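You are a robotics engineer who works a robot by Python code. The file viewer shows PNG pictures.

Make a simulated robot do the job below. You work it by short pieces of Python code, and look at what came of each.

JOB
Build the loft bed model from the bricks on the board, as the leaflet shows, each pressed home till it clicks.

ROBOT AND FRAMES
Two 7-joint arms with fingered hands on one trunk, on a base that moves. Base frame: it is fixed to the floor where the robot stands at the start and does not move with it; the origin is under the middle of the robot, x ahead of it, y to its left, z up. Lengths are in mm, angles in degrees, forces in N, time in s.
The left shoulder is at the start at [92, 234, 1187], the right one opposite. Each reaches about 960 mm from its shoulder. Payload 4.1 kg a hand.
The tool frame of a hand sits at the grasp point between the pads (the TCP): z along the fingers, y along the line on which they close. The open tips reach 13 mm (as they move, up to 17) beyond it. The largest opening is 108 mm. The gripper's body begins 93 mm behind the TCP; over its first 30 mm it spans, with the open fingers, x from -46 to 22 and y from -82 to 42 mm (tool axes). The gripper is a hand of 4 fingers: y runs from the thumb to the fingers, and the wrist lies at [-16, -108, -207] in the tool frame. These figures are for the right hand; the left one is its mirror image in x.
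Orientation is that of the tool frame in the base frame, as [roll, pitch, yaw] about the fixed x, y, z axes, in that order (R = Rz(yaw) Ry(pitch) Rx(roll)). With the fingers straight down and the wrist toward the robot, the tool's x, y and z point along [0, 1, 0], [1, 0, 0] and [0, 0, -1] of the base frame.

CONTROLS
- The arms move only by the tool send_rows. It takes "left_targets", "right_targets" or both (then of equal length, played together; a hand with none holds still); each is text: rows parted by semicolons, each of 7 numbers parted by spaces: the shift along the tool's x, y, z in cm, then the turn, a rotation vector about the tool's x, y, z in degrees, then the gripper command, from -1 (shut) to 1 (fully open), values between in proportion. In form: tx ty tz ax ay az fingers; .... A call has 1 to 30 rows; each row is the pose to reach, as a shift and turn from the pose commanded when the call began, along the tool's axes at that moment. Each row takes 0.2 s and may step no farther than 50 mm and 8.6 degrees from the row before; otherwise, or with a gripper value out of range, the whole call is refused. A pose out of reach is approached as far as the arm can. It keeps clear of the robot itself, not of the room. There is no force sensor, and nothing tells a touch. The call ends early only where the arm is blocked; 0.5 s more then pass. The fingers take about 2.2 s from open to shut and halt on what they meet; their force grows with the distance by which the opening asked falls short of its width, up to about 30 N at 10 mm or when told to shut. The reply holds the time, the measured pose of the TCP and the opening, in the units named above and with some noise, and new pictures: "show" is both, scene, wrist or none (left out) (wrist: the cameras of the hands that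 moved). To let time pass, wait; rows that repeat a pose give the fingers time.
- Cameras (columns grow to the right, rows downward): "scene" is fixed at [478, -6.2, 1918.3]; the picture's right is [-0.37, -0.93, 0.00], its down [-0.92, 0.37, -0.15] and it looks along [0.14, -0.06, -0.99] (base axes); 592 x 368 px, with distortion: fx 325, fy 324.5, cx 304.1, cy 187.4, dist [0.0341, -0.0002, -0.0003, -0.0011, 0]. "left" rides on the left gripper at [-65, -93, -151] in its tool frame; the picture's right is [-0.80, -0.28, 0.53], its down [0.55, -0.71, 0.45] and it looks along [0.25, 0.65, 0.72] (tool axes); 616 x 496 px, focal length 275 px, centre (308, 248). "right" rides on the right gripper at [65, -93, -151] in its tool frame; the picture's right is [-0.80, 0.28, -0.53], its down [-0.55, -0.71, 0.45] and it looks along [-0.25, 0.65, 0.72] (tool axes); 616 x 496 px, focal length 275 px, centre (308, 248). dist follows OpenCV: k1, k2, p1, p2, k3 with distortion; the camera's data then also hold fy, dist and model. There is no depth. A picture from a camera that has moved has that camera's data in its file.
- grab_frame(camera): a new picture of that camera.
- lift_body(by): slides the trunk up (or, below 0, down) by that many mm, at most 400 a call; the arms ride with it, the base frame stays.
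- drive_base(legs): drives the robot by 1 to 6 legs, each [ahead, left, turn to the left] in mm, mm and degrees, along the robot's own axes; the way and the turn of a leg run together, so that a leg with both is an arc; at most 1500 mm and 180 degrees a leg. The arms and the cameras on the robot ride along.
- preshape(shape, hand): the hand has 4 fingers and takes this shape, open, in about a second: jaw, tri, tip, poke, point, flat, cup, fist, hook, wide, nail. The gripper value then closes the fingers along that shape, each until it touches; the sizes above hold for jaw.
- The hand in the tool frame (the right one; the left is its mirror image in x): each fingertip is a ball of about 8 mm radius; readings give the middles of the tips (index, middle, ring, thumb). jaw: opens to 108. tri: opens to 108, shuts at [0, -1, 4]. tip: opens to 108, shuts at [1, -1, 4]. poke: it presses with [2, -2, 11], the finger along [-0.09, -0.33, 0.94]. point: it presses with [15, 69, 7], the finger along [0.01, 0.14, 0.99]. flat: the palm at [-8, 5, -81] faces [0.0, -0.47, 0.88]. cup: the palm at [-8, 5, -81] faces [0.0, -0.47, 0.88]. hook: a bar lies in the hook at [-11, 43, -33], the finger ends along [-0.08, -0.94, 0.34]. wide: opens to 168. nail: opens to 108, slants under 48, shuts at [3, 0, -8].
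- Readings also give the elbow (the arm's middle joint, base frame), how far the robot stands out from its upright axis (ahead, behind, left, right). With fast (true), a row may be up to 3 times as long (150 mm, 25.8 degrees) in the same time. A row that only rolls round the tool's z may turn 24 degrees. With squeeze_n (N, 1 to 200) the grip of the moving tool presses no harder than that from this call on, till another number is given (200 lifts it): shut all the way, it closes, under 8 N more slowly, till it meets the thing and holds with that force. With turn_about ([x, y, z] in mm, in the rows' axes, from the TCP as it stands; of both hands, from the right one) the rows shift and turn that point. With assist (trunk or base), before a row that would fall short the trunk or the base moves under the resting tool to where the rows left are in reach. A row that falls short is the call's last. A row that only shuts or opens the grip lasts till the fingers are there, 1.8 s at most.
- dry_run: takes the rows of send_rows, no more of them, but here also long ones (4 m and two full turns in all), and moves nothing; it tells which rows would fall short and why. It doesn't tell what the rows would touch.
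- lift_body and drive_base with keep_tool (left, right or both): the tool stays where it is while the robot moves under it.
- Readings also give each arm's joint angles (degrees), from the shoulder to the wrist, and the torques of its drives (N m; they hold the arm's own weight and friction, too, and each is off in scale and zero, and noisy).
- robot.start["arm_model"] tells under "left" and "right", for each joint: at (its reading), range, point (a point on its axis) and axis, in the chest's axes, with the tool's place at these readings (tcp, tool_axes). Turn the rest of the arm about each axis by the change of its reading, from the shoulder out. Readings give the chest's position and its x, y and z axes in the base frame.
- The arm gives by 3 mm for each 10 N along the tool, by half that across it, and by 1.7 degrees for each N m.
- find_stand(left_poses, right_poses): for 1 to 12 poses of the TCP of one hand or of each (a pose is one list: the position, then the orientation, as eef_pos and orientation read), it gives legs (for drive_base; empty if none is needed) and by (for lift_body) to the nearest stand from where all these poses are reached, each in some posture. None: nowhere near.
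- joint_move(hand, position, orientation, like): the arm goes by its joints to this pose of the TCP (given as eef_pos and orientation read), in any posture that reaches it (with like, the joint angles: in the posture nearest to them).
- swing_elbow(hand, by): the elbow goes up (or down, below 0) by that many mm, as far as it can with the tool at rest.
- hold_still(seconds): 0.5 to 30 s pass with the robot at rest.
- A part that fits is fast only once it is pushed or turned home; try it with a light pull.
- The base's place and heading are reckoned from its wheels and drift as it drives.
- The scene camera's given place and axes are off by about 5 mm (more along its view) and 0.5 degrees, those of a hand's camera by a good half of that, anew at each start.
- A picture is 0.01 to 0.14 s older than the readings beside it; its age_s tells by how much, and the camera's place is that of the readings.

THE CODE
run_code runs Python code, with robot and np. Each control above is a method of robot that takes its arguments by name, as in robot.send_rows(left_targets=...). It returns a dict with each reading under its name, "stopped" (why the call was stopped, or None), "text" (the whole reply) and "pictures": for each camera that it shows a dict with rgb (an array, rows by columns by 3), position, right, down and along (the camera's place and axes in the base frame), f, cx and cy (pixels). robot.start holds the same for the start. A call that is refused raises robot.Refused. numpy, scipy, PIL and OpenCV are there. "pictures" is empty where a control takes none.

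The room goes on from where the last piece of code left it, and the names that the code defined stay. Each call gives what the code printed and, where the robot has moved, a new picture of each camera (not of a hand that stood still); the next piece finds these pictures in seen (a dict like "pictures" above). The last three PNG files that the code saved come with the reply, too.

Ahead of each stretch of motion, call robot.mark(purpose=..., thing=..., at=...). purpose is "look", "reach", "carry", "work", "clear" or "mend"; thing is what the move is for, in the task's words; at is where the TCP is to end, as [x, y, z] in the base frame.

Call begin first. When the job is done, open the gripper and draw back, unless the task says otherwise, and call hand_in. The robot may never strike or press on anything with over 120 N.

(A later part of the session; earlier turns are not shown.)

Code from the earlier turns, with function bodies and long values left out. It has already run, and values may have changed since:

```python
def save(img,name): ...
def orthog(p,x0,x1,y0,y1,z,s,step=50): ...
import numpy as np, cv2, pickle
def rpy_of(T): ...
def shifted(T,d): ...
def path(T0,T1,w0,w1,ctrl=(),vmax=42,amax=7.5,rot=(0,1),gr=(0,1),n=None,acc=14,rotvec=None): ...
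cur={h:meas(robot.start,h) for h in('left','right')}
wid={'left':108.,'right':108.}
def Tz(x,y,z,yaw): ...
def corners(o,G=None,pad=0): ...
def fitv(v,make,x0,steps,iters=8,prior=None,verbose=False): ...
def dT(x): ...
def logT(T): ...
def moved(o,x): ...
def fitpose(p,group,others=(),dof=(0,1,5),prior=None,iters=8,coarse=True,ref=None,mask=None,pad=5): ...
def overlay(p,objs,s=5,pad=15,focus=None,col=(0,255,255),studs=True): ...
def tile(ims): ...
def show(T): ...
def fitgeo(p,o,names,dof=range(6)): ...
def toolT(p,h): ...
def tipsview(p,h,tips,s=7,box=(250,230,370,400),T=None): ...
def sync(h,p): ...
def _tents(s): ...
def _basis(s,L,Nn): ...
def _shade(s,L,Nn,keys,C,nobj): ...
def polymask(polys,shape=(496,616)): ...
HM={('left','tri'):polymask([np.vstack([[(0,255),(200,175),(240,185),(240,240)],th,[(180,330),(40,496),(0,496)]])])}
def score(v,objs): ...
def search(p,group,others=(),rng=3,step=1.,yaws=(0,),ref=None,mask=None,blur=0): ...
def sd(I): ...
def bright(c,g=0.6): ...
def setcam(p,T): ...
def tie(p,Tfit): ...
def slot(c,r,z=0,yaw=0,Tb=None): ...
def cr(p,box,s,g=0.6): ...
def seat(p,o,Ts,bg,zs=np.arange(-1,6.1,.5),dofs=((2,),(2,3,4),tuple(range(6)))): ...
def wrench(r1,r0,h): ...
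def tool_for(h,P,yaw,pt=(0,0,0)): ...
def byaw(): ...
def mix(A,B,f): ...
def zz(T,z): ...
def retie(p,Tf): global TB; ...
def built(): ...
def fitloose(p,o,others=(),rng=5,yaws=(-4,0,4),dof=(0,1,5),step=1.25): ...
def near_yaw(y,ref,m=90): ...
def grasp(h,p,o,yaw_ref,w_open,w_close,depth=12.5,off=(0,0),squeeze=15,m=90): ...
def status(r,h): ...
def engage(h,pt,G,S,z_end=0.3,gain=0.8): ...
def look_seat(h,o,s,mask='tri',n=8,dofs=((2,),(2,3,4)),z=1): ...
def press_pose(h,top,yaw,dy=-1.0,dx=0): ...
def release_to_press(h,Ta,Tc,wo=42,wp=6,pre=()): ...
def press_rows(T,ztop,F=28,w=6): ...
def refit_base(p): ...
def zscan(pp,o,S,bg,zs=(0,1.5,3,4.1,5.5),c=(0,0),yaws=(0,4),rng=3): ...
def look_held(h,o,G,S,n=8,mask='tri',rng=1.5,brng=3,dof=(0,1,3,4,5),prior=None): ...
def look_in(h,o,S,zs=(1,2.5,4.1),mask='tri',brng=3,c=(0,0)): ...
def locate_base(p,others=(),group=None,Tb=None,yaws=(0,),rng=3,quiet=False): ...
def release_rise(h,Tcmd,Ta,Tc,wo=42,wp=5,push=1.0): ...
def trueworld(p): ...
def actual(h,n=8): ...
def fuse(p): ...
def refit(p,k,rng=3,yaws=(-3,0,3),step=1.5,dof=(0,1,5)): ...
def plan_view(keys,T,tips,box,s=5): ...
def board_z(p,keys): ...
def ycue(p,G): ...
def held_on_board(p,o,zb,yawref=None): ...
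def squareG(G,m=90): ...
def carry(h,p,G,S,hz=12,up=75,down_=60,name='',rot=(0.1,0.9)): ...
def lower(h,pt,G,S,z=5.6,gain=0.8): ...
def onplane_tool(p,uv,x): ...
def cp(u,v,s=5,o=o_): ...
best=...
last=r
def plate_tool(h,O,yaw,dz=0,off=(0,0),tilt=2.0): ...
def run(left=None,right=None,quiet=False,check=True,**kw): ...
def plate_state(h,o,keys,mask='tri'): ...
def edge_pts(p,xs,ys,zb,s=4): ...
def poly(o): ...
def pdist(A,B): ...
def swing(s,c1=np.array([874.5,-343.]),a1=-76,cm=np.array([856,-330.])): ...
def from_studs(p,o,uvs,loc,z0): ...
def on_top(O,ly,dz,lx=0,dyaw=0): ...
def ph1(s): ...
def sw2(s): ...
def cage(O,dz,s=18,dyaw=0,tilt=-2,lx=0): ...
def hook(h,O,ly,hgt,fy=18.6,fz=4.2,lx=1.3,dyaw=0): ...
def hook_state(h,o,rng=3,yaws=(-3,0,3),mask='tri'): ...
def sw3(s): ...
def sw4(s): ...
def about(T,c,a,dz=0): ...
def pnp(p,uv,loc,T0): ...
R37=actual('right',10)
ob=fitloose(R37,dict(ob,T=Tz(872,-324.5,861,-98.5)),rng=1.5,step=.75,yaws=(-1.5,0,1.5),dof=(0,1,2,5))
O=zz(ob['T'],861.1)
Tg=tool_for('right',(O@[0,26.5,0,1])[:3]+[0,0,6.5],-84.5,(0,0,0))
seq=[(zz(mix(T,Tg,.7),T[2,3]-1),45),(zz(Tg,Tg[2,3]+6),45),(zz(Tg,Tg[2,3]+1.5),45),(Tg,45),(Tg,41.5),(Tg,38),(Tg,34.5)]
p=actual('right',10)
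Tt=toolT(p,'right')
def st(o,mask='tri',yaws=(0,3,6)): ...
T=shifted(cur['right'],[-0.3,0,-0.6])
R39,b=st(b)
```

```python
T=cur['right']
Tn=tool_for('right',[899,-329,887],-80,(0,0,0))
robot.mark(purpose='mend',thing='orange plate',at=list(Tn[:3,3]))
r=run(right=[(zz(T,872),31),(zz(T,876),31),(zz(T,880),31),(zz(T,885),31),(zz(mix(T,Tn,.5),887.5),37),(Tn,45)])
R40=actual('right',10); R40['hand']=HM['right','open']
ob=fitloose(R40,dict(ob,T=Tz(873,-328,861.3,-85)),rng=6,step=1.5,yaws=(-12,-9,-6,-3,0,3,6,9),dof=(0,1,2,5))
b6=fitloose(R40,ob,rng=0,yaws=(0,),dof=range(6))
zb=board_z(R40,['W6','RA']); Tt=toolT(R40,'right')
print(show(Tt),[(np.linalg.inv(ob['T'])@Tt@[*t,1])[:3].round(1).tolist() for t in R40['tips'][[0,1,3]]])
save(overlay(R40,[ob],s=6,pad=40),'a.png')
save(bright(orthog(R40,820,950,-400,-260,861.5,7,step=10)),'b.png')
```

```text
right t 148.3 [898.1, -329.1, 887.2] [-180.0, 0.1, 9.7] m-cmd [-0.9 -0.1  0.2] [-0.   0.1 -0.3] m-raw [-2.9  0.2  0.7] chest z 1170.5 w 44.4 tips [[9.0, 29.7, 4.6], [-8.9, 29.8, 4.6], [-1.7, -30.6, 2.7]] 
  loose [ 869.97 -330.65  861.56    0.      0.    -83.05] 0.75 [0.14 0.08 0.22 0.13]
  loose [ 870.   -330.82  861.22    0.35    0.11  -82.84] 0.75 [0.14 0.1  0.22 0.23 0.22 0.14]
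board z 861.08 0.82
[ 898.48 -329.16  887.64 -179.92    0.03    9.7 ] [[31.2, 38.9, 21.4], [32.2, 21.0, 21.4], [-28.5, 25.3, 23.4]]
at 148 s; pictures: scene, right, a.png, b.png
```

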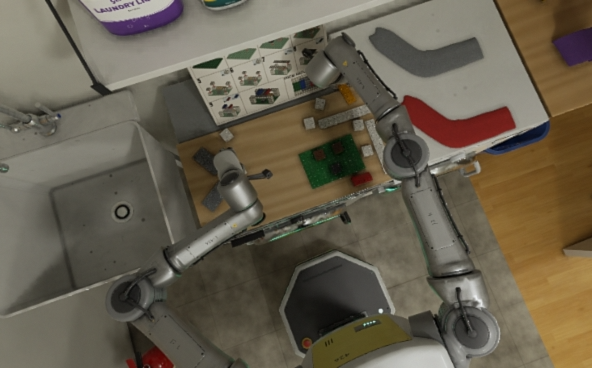

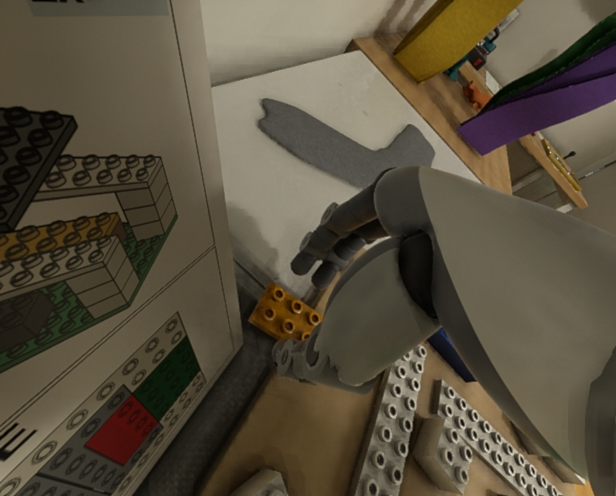

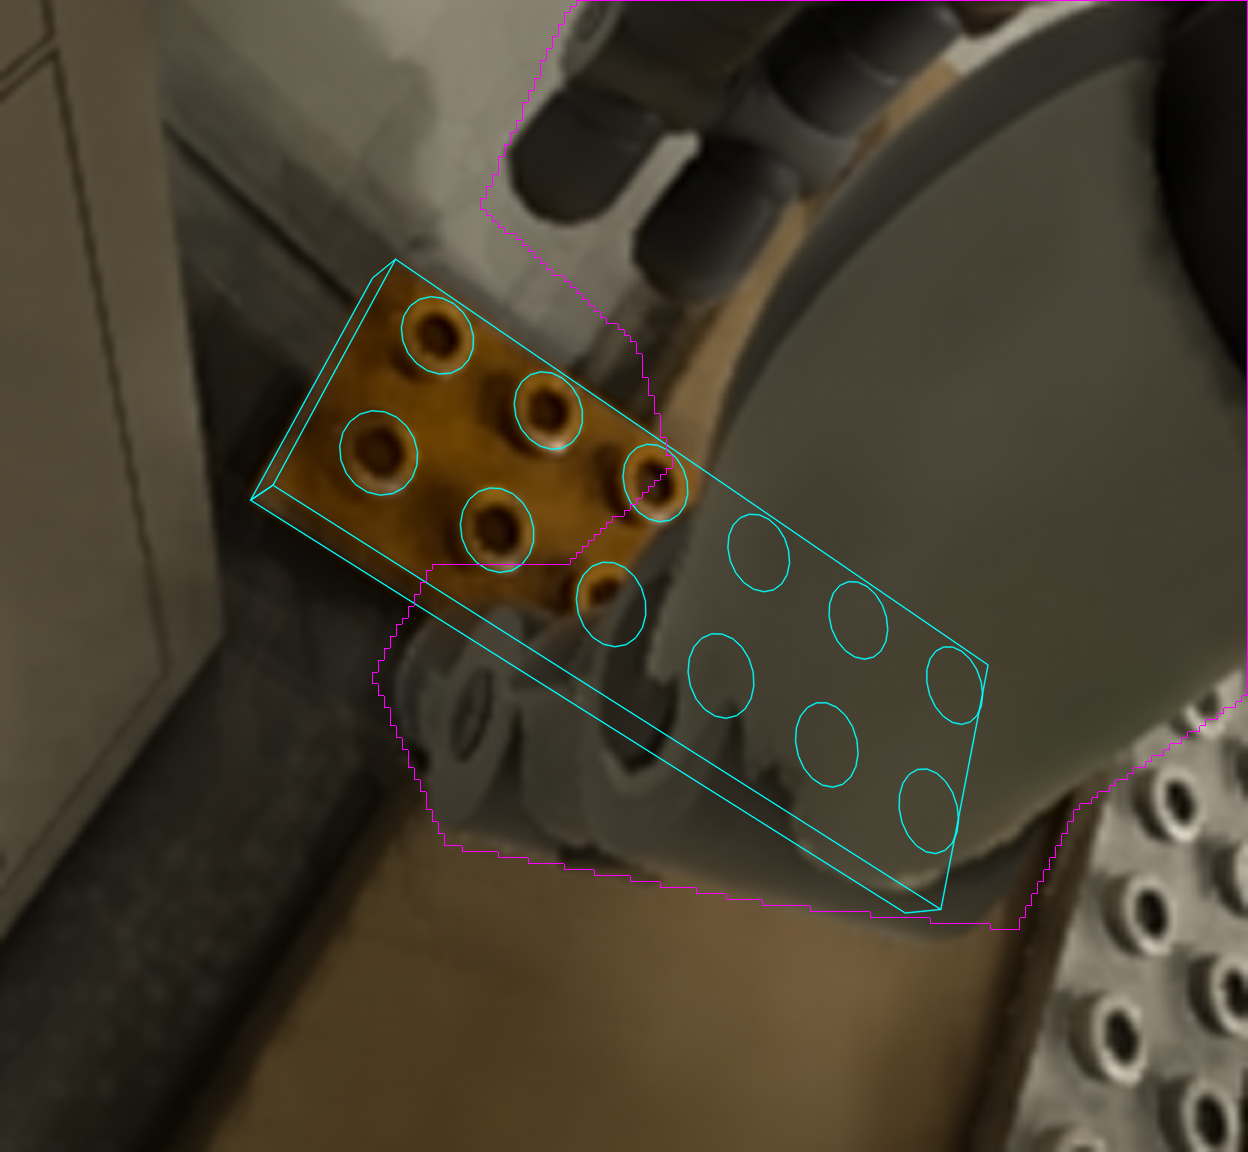

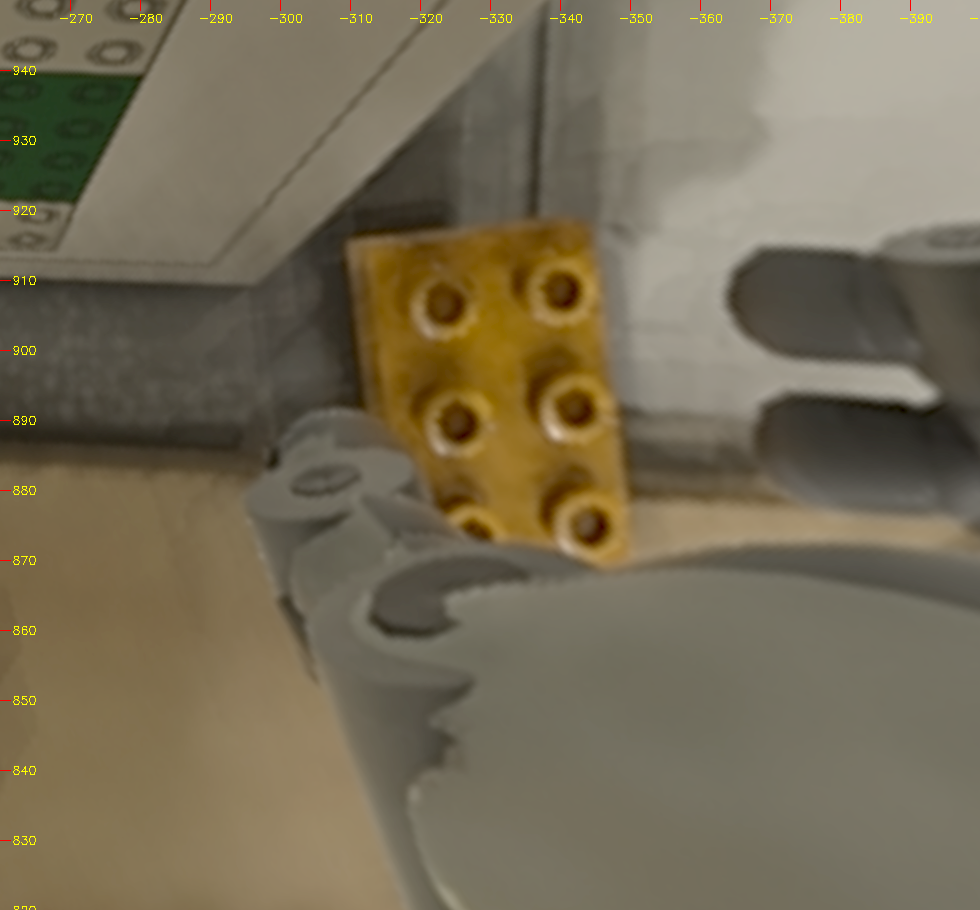

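```python
sync('right',R40); O=zz(ob['T'],861.2)
Tg=tool_for('right',(O@[0,28,0,1])[:3]+[0,0,4.8],-80,(0,0,0))@dT([0,0,0,-2.5,0,0]); print(show(Tg),(Tg@[0,-23,0,1])[:3])
robot.mark(purpose='mend',thing='orange plate',at=list(Tg[:3,3]))
T=cur['right']
seq=[(zz(mix(T,Tg,.6),T[2,3]-4),44),(zz(Tg,Tg[2,3]+9),42),(zz(Tg,Tg[2,3]+2.5),42),(Tg,42),(Tg,38.5),(Tg,35)]
r=run(right=seq,squeeze_n=4)
R41,b=st(ob,mask='open',yaws=(-2,0,2,4)); print(last['right_joint angles'])
```

```text
[ 897.76 -327.26  866.    177.5     0.     10.  ] [ 893.77 -304.63  865.  ]
right t 150.4 [897.8, -326.6, 865.8] [177.5, -0.2, 10.2] m-cmd [ 0.   0.7 -0.2] [ 0.  -0.2  0.2] m-raw [-2.5  0.7  1. ] chest z 1170.5 w 33.8 tips [[8.8, 24.4, 4.1], [-8.8, 25.0, 4.7], [-0.9, -22.8, 2.7]] 
  loose [ 870.25 -330.5   861.76    0.      0.    -81.07] 0.74 [0.14 0.08 0.21 0.13]
  loose [ 870.32 -330.35  861.83    0.14    0.35  -81.02] 0.74 [0.15 0.1  0.22 0.18 0.28 0.15]
board z 861.12 0.82
[ 898.16 -326.28  866.15  177.56   -0.19   10.18] [[24.7, 37.5, 1.4], [25.7, 19.9, 0.8], [-22.3, 26.8, 0.4]] [29.09, 8.58, 5.5, -0.9, -0.01, -0.03, 0.1]
[83.7, 24.8, -86.8, 20.3, -117.2, 83.4, -83.8]
at 150 s; pictures: scene, right, a.png
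```

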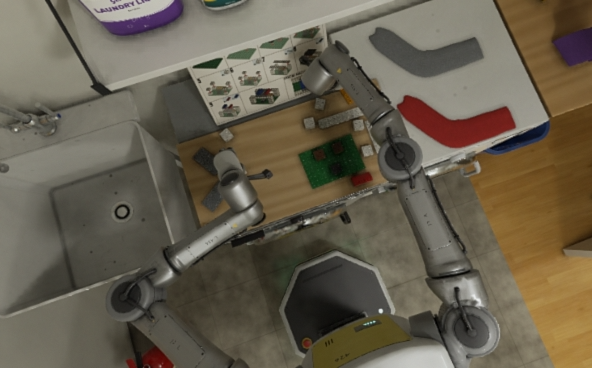

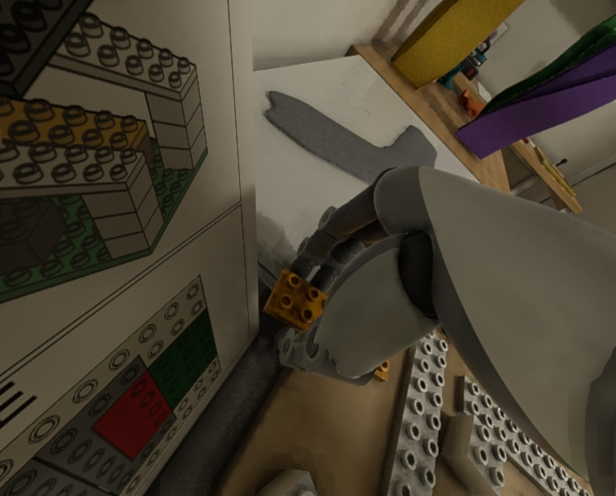

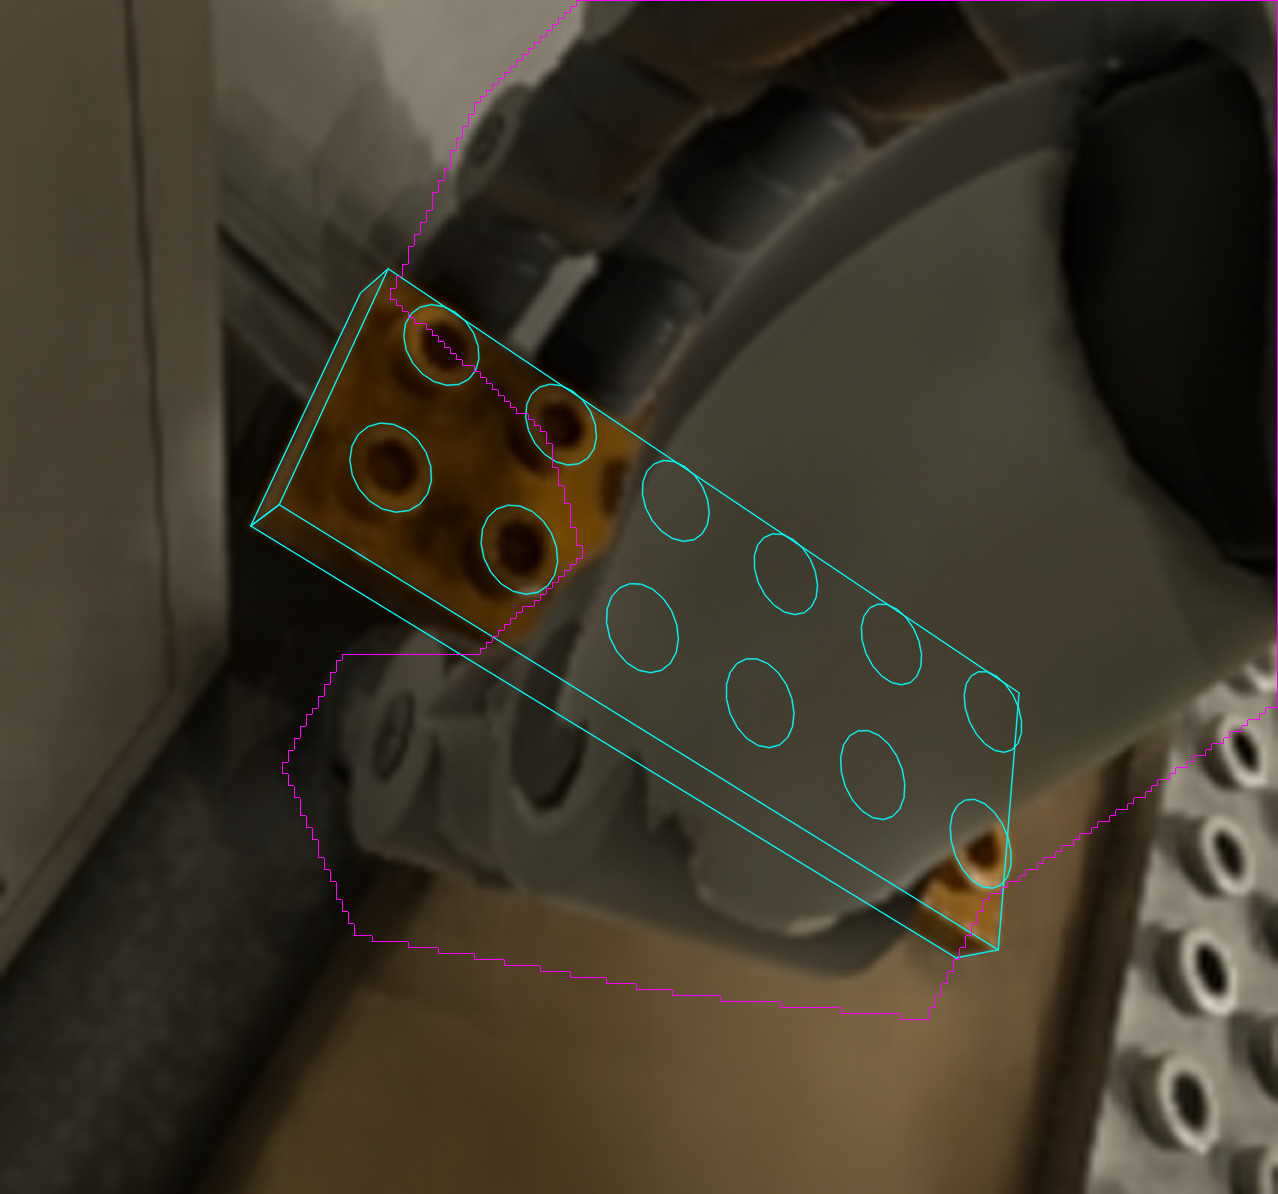

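```python
T=cur['right']
r=run(right=[(T,31)],squeeze_n=4)
R42,b2=st(b,mask='tri',yaws=(-2,0,2)); print(last['right_joint angles'])
```

```text
right t 151.2 [898.1, -326.1, 865.8] [177.5, -0.3, 10.2] m-cmd [ 0.3  1.2 -0.2] [ 0.1 -0.3  0.2] m-raw [-2.2  1.2  1. ] chest z 1170.5 w 32.0 tips [[8.8, 23.1, 4.0], [-8.9, 22.9, 4.1], [-2.2, -24.4, 3.0]] 
  loose [ 869.94 -330.14  861.64    0.15    0.35  -79.75] 0.73 [0.12 0.07 0.18 0.1 ]
  loose [ 869.91 -330.42  861.3     0.26   -0.08  -79.71] 0.74 [0.15 0.1  0.2  0.19 0.21 0.12]
board z 861.06 0.83
[ 898.41 -325.83  866.18  177.56   -0.25   10.2 ] [[23.8, 37.6, 1.7], [23.6, 19.9, 1.6], [-23.7, 26.7, 0.7]] [29.26, 9.23, 5.38, -0.66, 0.01, 0.06, 0.13]
[83.7, 24.8, -86.8, 20.3, -117.3, 83.3, -83.8]
at 151 s; pictures: scene, a.png
```

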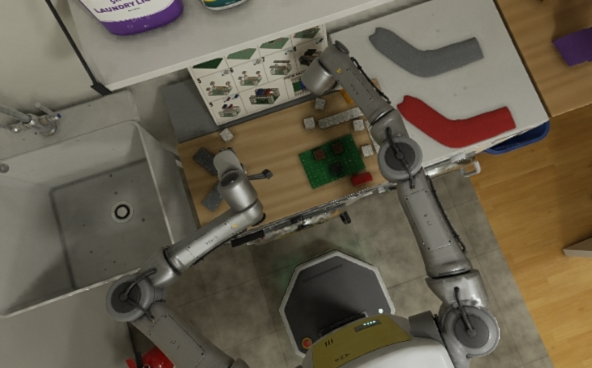

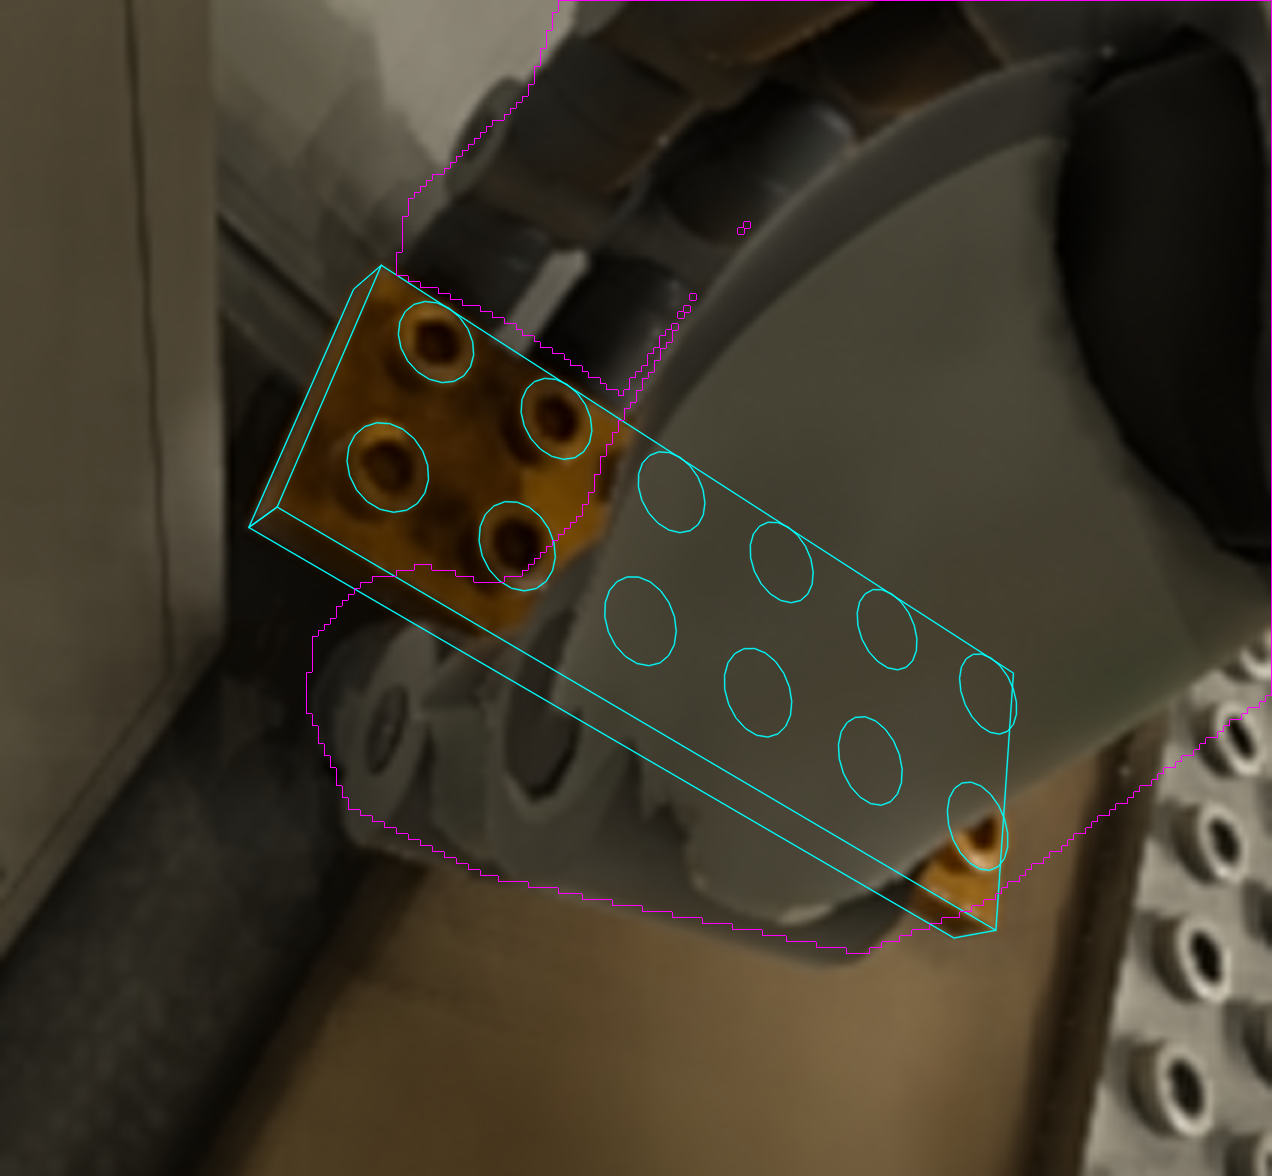

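```python
T=cur['right']
r=run(right=[(T,27)],squeeze_n=4)
R43,b3=st(b2,mask='tri',yaws=(0,)); print(last['right_joint angles'])
```

```text
right t 152.5 [898.7, -325.7, 870.0] [177.4, -0.5, 10.2] m-cmd [0.9 1.6 4. ] [-0.  -0.5  0.2] m-raw [-1.6  1.6  5.2] chest z 1171.0 w 27.5 tips [[9.4, 19.4, 3.7], [-9.2, 21.4, 4.1], [-0.8, -21.2, 2.5]] 
  loose [ 868.45 -331.43  860.16    0.25   -0.09  -77.86] 0.18 [0.45 0.23 0.58 0.47]
  loose [ 868.96 -331.94  859.35    1.82    1.21  -76.83] 0.21 [0.56 0.31 0.75 0.71 0.74 0.52]
board z 861.67 0.83
[ 899.28 -324.92  870.77  177.52   -0.44   10.2 ] [[19.9, 39.8, 7.8], [20.9, 21.1, 8.0], [-21.2, 31.7, 6.5]] [22.44, 7.6, 4.57, -0.5, 0.42, 0.8, -0.01]
[83.9, 24.8, -86.7, 20.1, -117.2, 83.4, -83.9]
at 152 s; pictures: scene, right, a.png
```

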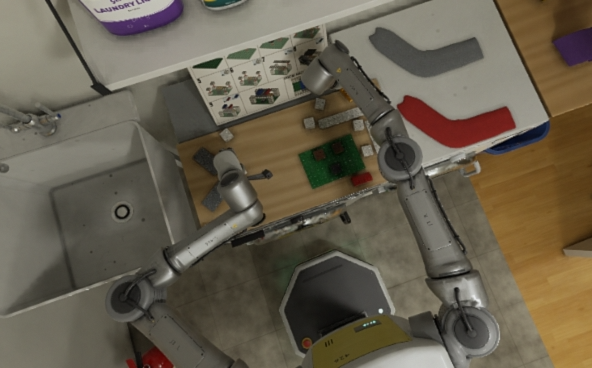

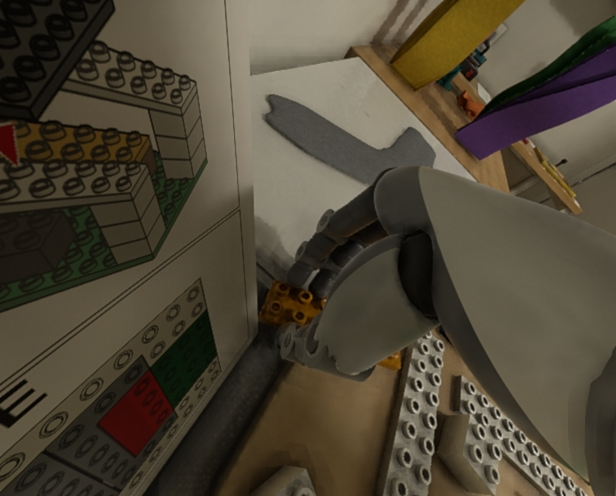

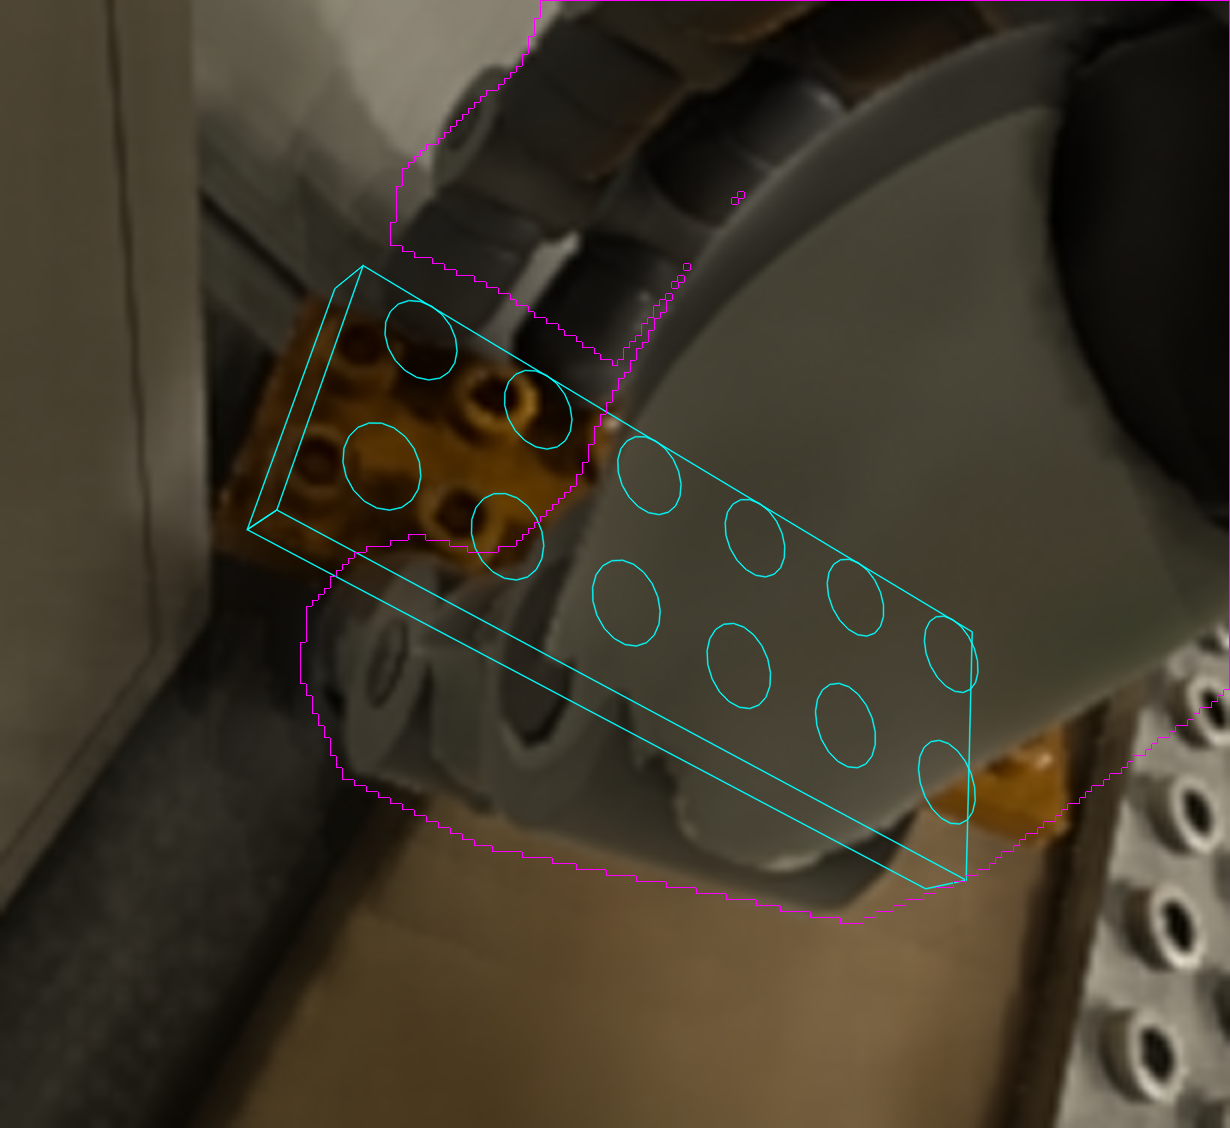

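```python
m=polymask([(296,262),(300,282),(310,290),(322,297),(316,318),(302,326),(283,324),(272,335),(275,365),(370,385),(380,362),(400,345),(616,300),(616,150),(300,150)])
R43['hand']=m
best=None
for tilt in (-16,-20,-24):
    for zc in (863,866):
        T0=Tz(870,-330,zc,-78)@dT([0,0,0,tilt,0,0])
        T0=search(R43,[dict(ob,T=T0)],(),rng=4,step=1,yaws=(-3,0,3))
        T,I,e=fitpose(R43,[dict(ob,T=T0)],(),dof=range(6),coarse=False,iters=15)
        print(tilt,zc,show(T),round(e,3),sd(I))
        if best is None or e>best[0]: best=(e,T)
T=best[1]; Tt=toolT(R43,'right')
print([(np.linalg.inv(T)@Tt@[*t,1])[:3].round(1).tolist() for t in R43['tips'][[0,1,3]]])
print(corners(dict(ob,T=T))[::2,:3].round(1))
save(overlay(R43,[dict(ob,T=T)],s=6,pad=40),'a.png')
save(np.hstack([cr(p,(245,230,375,390),6,0.5) for p in (R42,R43)]),'b.png')
```

```text
Traceback (most recent call last):
  File "code128", line 1, in <module>
    m=polymask([(296,262),(300,282),(310,290),(322,297),(316,318),(302,326),(283,324),(272,335),(275,365),(370,385),(380,362),(400,345),(616,300),(616,150),(300,150)])
cv2.error: OpenCV(4.12.0) /io/opencv/modules/imgproc/src/drawing.cpp:2426: error: (-215:Assertion failed) p.checkVector(2, CV_32S) > 0 in function 'fillPoly'
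at 152 s; pictures: none, as the robot has not moved
```

```python
def pmask(pts):
    m=np.zeros((496,616),np.uint8); cv2.fillPoly(m,[np.array(pts,np.int32)],1); return m.astype(HM['right','tri'].dtype)
print(HM['right','tri'].dtype,HM['right','tri'].shape,HM['right','tri'].max())
R43['hand']=pmask([(286,262),(286,282),(300,290),(322,297),(316,318),(302,326),(283,324),(272,335),(275,365),(370,385),(380,362),(400,345),(616,300),(616,150),(300,150)])
best=None
for tilt in (-16,-20,-24):
    for zc in (863,866):
        T0=Tz(870,-330,zc,-78)@dT([0,0,0,tilt,0,0])
        T0=search(R43,[dict(ob,T=T0)],(),rng=4,step=1,yaws=(-3,0,3))
        T,I,e=fitpose(R43,[dict(ob,T=T0)],(),dof=range(6),coarse=False,iters=15)
        print(tilt,zc,show(T),round(e,3),sd(I))
        if best is None or e>best[0]: best=(e,T)
T=best[1]; Tt=toolT(R43,'right')
print([(np.linalg.inv(T)@Tt@[*t,1])[:3].round(1).tolist() for t in R43['tips'][[0,1,3]]])
print(corners(dict(ob,T=T))[::2,:3].round(1))
save(overlay(R43,[dict(ob,T=T)],s=6,pad=40),'a.png')
save(np.hstack([cr(p,(245,230,375,390),6,0.5) for p in (R42,R43)]),'b.png')
```

```text
uint8 (496, 616) 1
-16 863 [ 871.12 -330.82  865.4   -17.01    5.    -79.4 ] 0.494 [0.2  0.1  0.27 0.3  0.45 0.21]
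-16 866 [ 871.35 -330.53  865.85  -16.52    4.91  -79.06] 0.486 [0.2  0.1  0.28 0.3  0.43 0.21]
-20 863 [ 871.22 -330.67  865.53  -16.62    5.28  -79.17] 0.518 [0.19 0.09 0.29 0.31 0.41 0.22]
-20 866 [ 871.24 -330.8   865.61  -16.76    4.62  -79.04] 0.504 [0.19 0.09 0.28 0.31 0.45 0.22]
-24 863 [ 871.32 -330.52  865.76  -16.51    5.26  -79.14] 0.501 [0.2  0.07 0.3  0.32 0.42 0.23]
-24 866 [ 871.32 -330.52  865.82  -16.54    5.06  -79.11] 0.477 [0.21 0.07 0.31 0.32 0.41 0.23]
[[19.0, 35.1, 14.9], [20.8, 17.3, 9.3], [-21.5, 27.0, 7.9]]
[[ 823.3 -324.9  880.7]
 [ 913.2 -305.1  853.3]
 [ 829.3 -356.2  877.7]
 [ 919.2 -336.4  850.4]]
at 152 s; pictures: a.png, b.png
```

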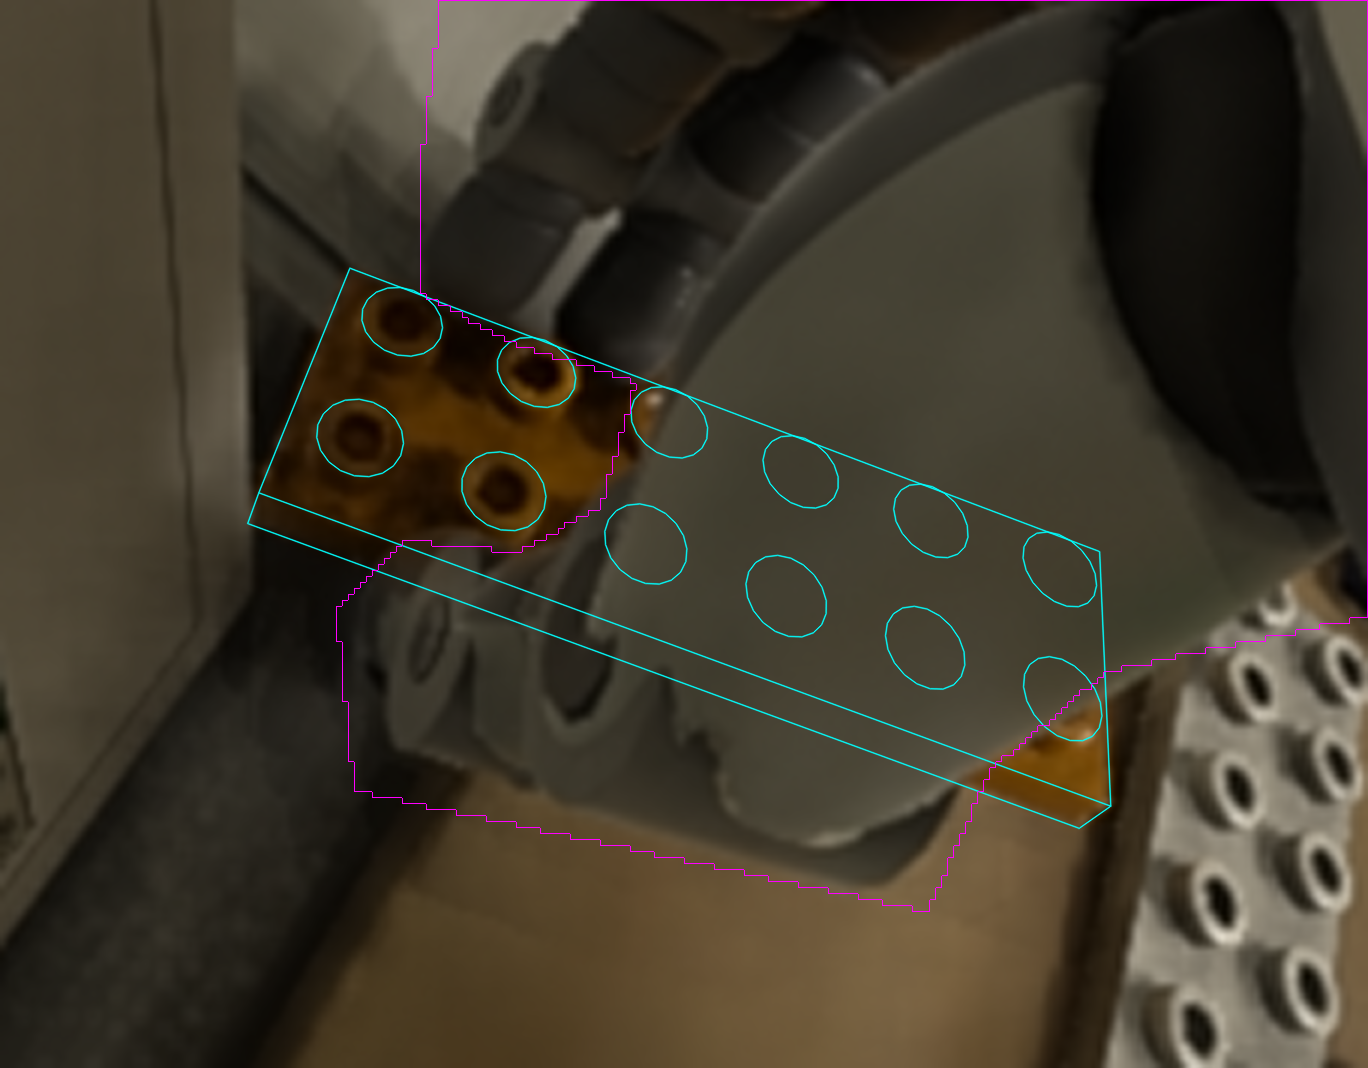

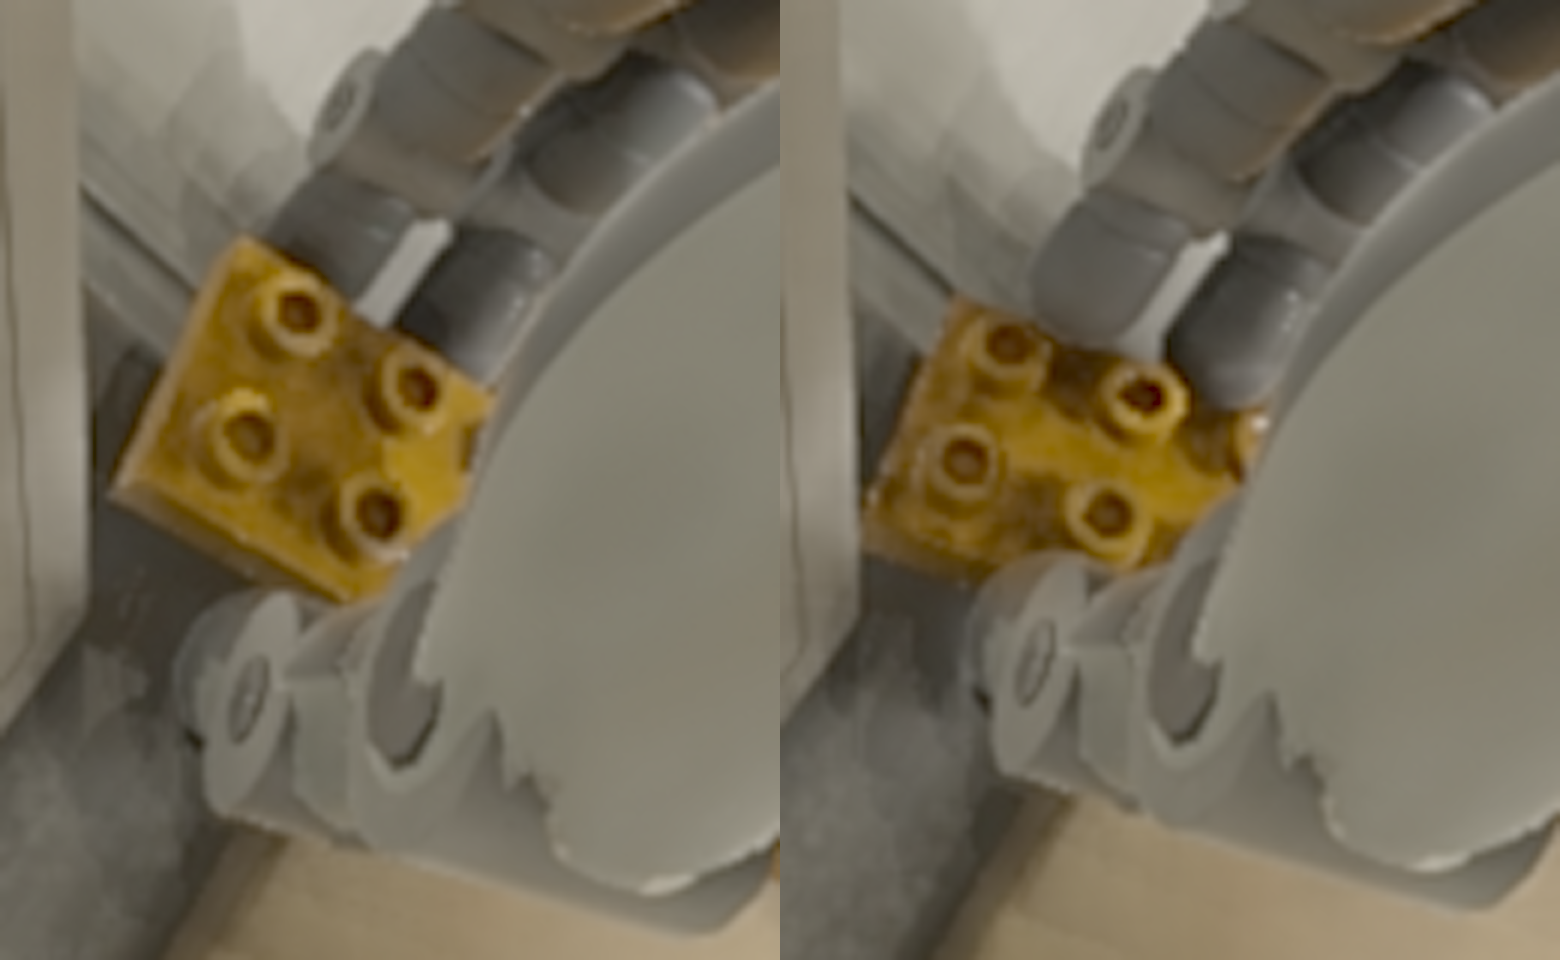

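```python
p=actual('left',10); p['hand']=HM['left','open']
w2=refit(p,'W2',rng=2,step=1,yaws=(-2,0,2),dof=(0,1,2,5)); zb=board_z(p,['G1','W2'])
sync('left',p); yaw=near_yaw(rpy_of(w2['T'])[2],9,90)
Tg=tool_for('left',zz(w2['T'],zb)[:3,3]+[0,0,10.5],yaw,(0,0,4))
robot.mark(purpose='reach',thing='white brick',at=list(Tg[:3,3]))
T=cur['left']; seq=path(T,Tg,wid['left'],42,ctrl=[zz(Tg,(T[2,3]*2+Tg[2,3])/3)[:3,3]],vmax=14,acc=8,rot=(0,.6),gr=(0,.4))
r=run(left=seq+[(Tg,38),(Tg,34.5)],squeeze_n=4)
def stl(o,zb):
    p=actual('left',10); p['hand']=HM['left','tri']; Tt=toolT(p,'left')
    b=fitloose(p,dict(o,T=zz(o['T'],zb)),rng=2,step=1,yaws=(-2,0,2))
    print(show(Tt),'cmd z',cur['left'][2,3].round(1),[(np.linalg.inv(b['T'])@Tt@[*t,1])[:3].round(1).tolist() for t in p['tips'][[0,1,3]]],last['left_joint torques'])
    save(overlay(p,[b],s=7,pad=30),'a.png'); return p,b
La,b=stl(w2,zb); zbl=zb
```

```text
W2  loose [744.39 101.52 862.01   0.     0.     9.7 ] 0.77 [0.07 0.05 0.12 0.14]
board z 860.31 0.72
left t 155.2 [744.2, 103.2, 874.8] [179.9, -0.2, 99.7] m-cmd [-0.2  1.7 -0. ] [ 0.2 -0.1  0. ] m-raw [-1.2  2.   2.7] chest z 1170.6 w 33.8 tips [[-10.1, 24.1, 4.3], [10.0, 24.4, 3.7], [2.9, -24.9, 2.9]] 
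  loose [743.45 102.21 860.31   0.     0.     9.32] 0.69 [0.03 0.04 0.16]
[ 743.38  102.95  874.85 -179.99   -0.22   99.71] cmd z 874.8 [[24.2, -9.2, 10.2], [24.4, 10.9, 10.9], [-24.9, 3.5, 11.6]] [24.32, 7.47, 8.56, 1.46, -0.84, -0.11, 0.22]
at 155 s; pictures: scene, left, a.png
```

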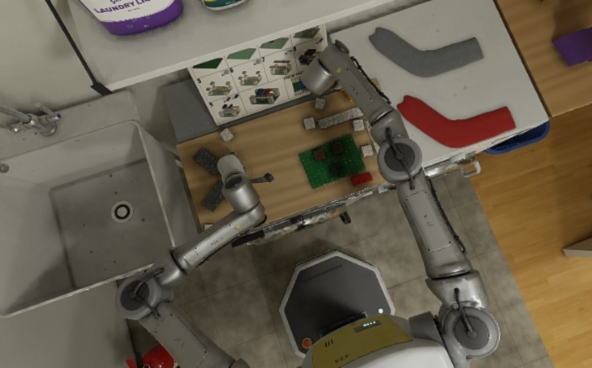

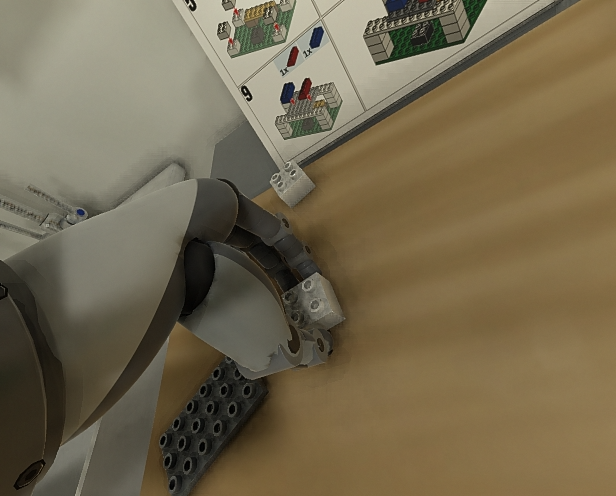

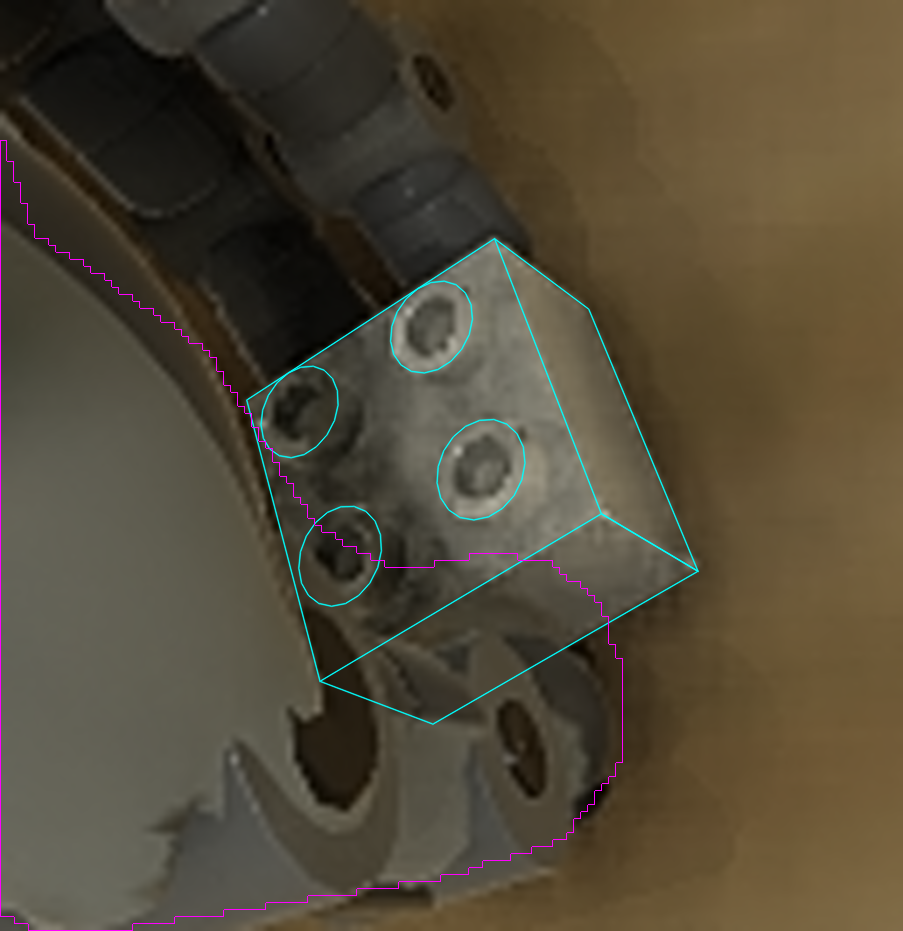

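```python
T=cur['left']
r=run(left=[(T,31)],squeeze_n=4); Lb,b=stl(b,zbl)
r=run(left=[(T,27)],squeeze_n=4); Lc,b=stl(b,zbl)
save(np.hstack([cr(p,(245,230,375,390),5,0.6) for p in (La,Lb,Lc)]),'b.png')
```

```text
left t 155.9 [744.7, 103.0, 874.7] [179.9, -0.3, 99.6] m-cmd [ 0.3  1.5 -0.1] [ 0.3 -0.  -0.1] m-raw [-0.7  1.8  2.6] chest z 1170.4 w 31.2 tips [[-9.6, 23.0, 3.7], [9.7, 22.5, 4.2], [2.3, -23.7, 2.8]] 
  loose [744.17 102.27 860.31   0.     0.     8.82] 0.74 [0.03 0.03 0.15]
[ 743.86  102.84  874.8  -179.98   -0.29   99.65] cmd z 874.8 [[22.9, -8.6, 10.7], [22.1, 10.7, 10.3], [-24.0, 2.6, 11.7]] [23.27, 6.05, 8.17, 2.48, -0.79, 0.05, 0.19]
left t 156.6 [745.8, 101.1, 875.0] [179.8, -0.3, 99.7] m-cmd [ 1.4 -0.4  0.2] [ 0.3 -0.1  0. ] m-raw [ 0.4 -0.1  2.9] chest z 1171.1 w 29.8 tips [[-9.4, 21.0, 3.8], [9.5, 21.9, 4.1], [0.8, -22.2, 3.6]] 
  loose [745.38 102.29 860.31   0.     0.     8.4 ] 0.66 [0.03 0.04 0.18]
[745.01 101.79 875.15 179.88  -0.29  99.71] cmd z 874.8 [[20.8, -9.3, 11.0], [21.2, 9.6, 10.8], [-22.6, -0.1, 11.2]] [23.43, 6.7, 8.24, 1.58, -0.54, -0.37, 0.07]
at 157 s; pictures: scene, right, left, a.png, b.png
```

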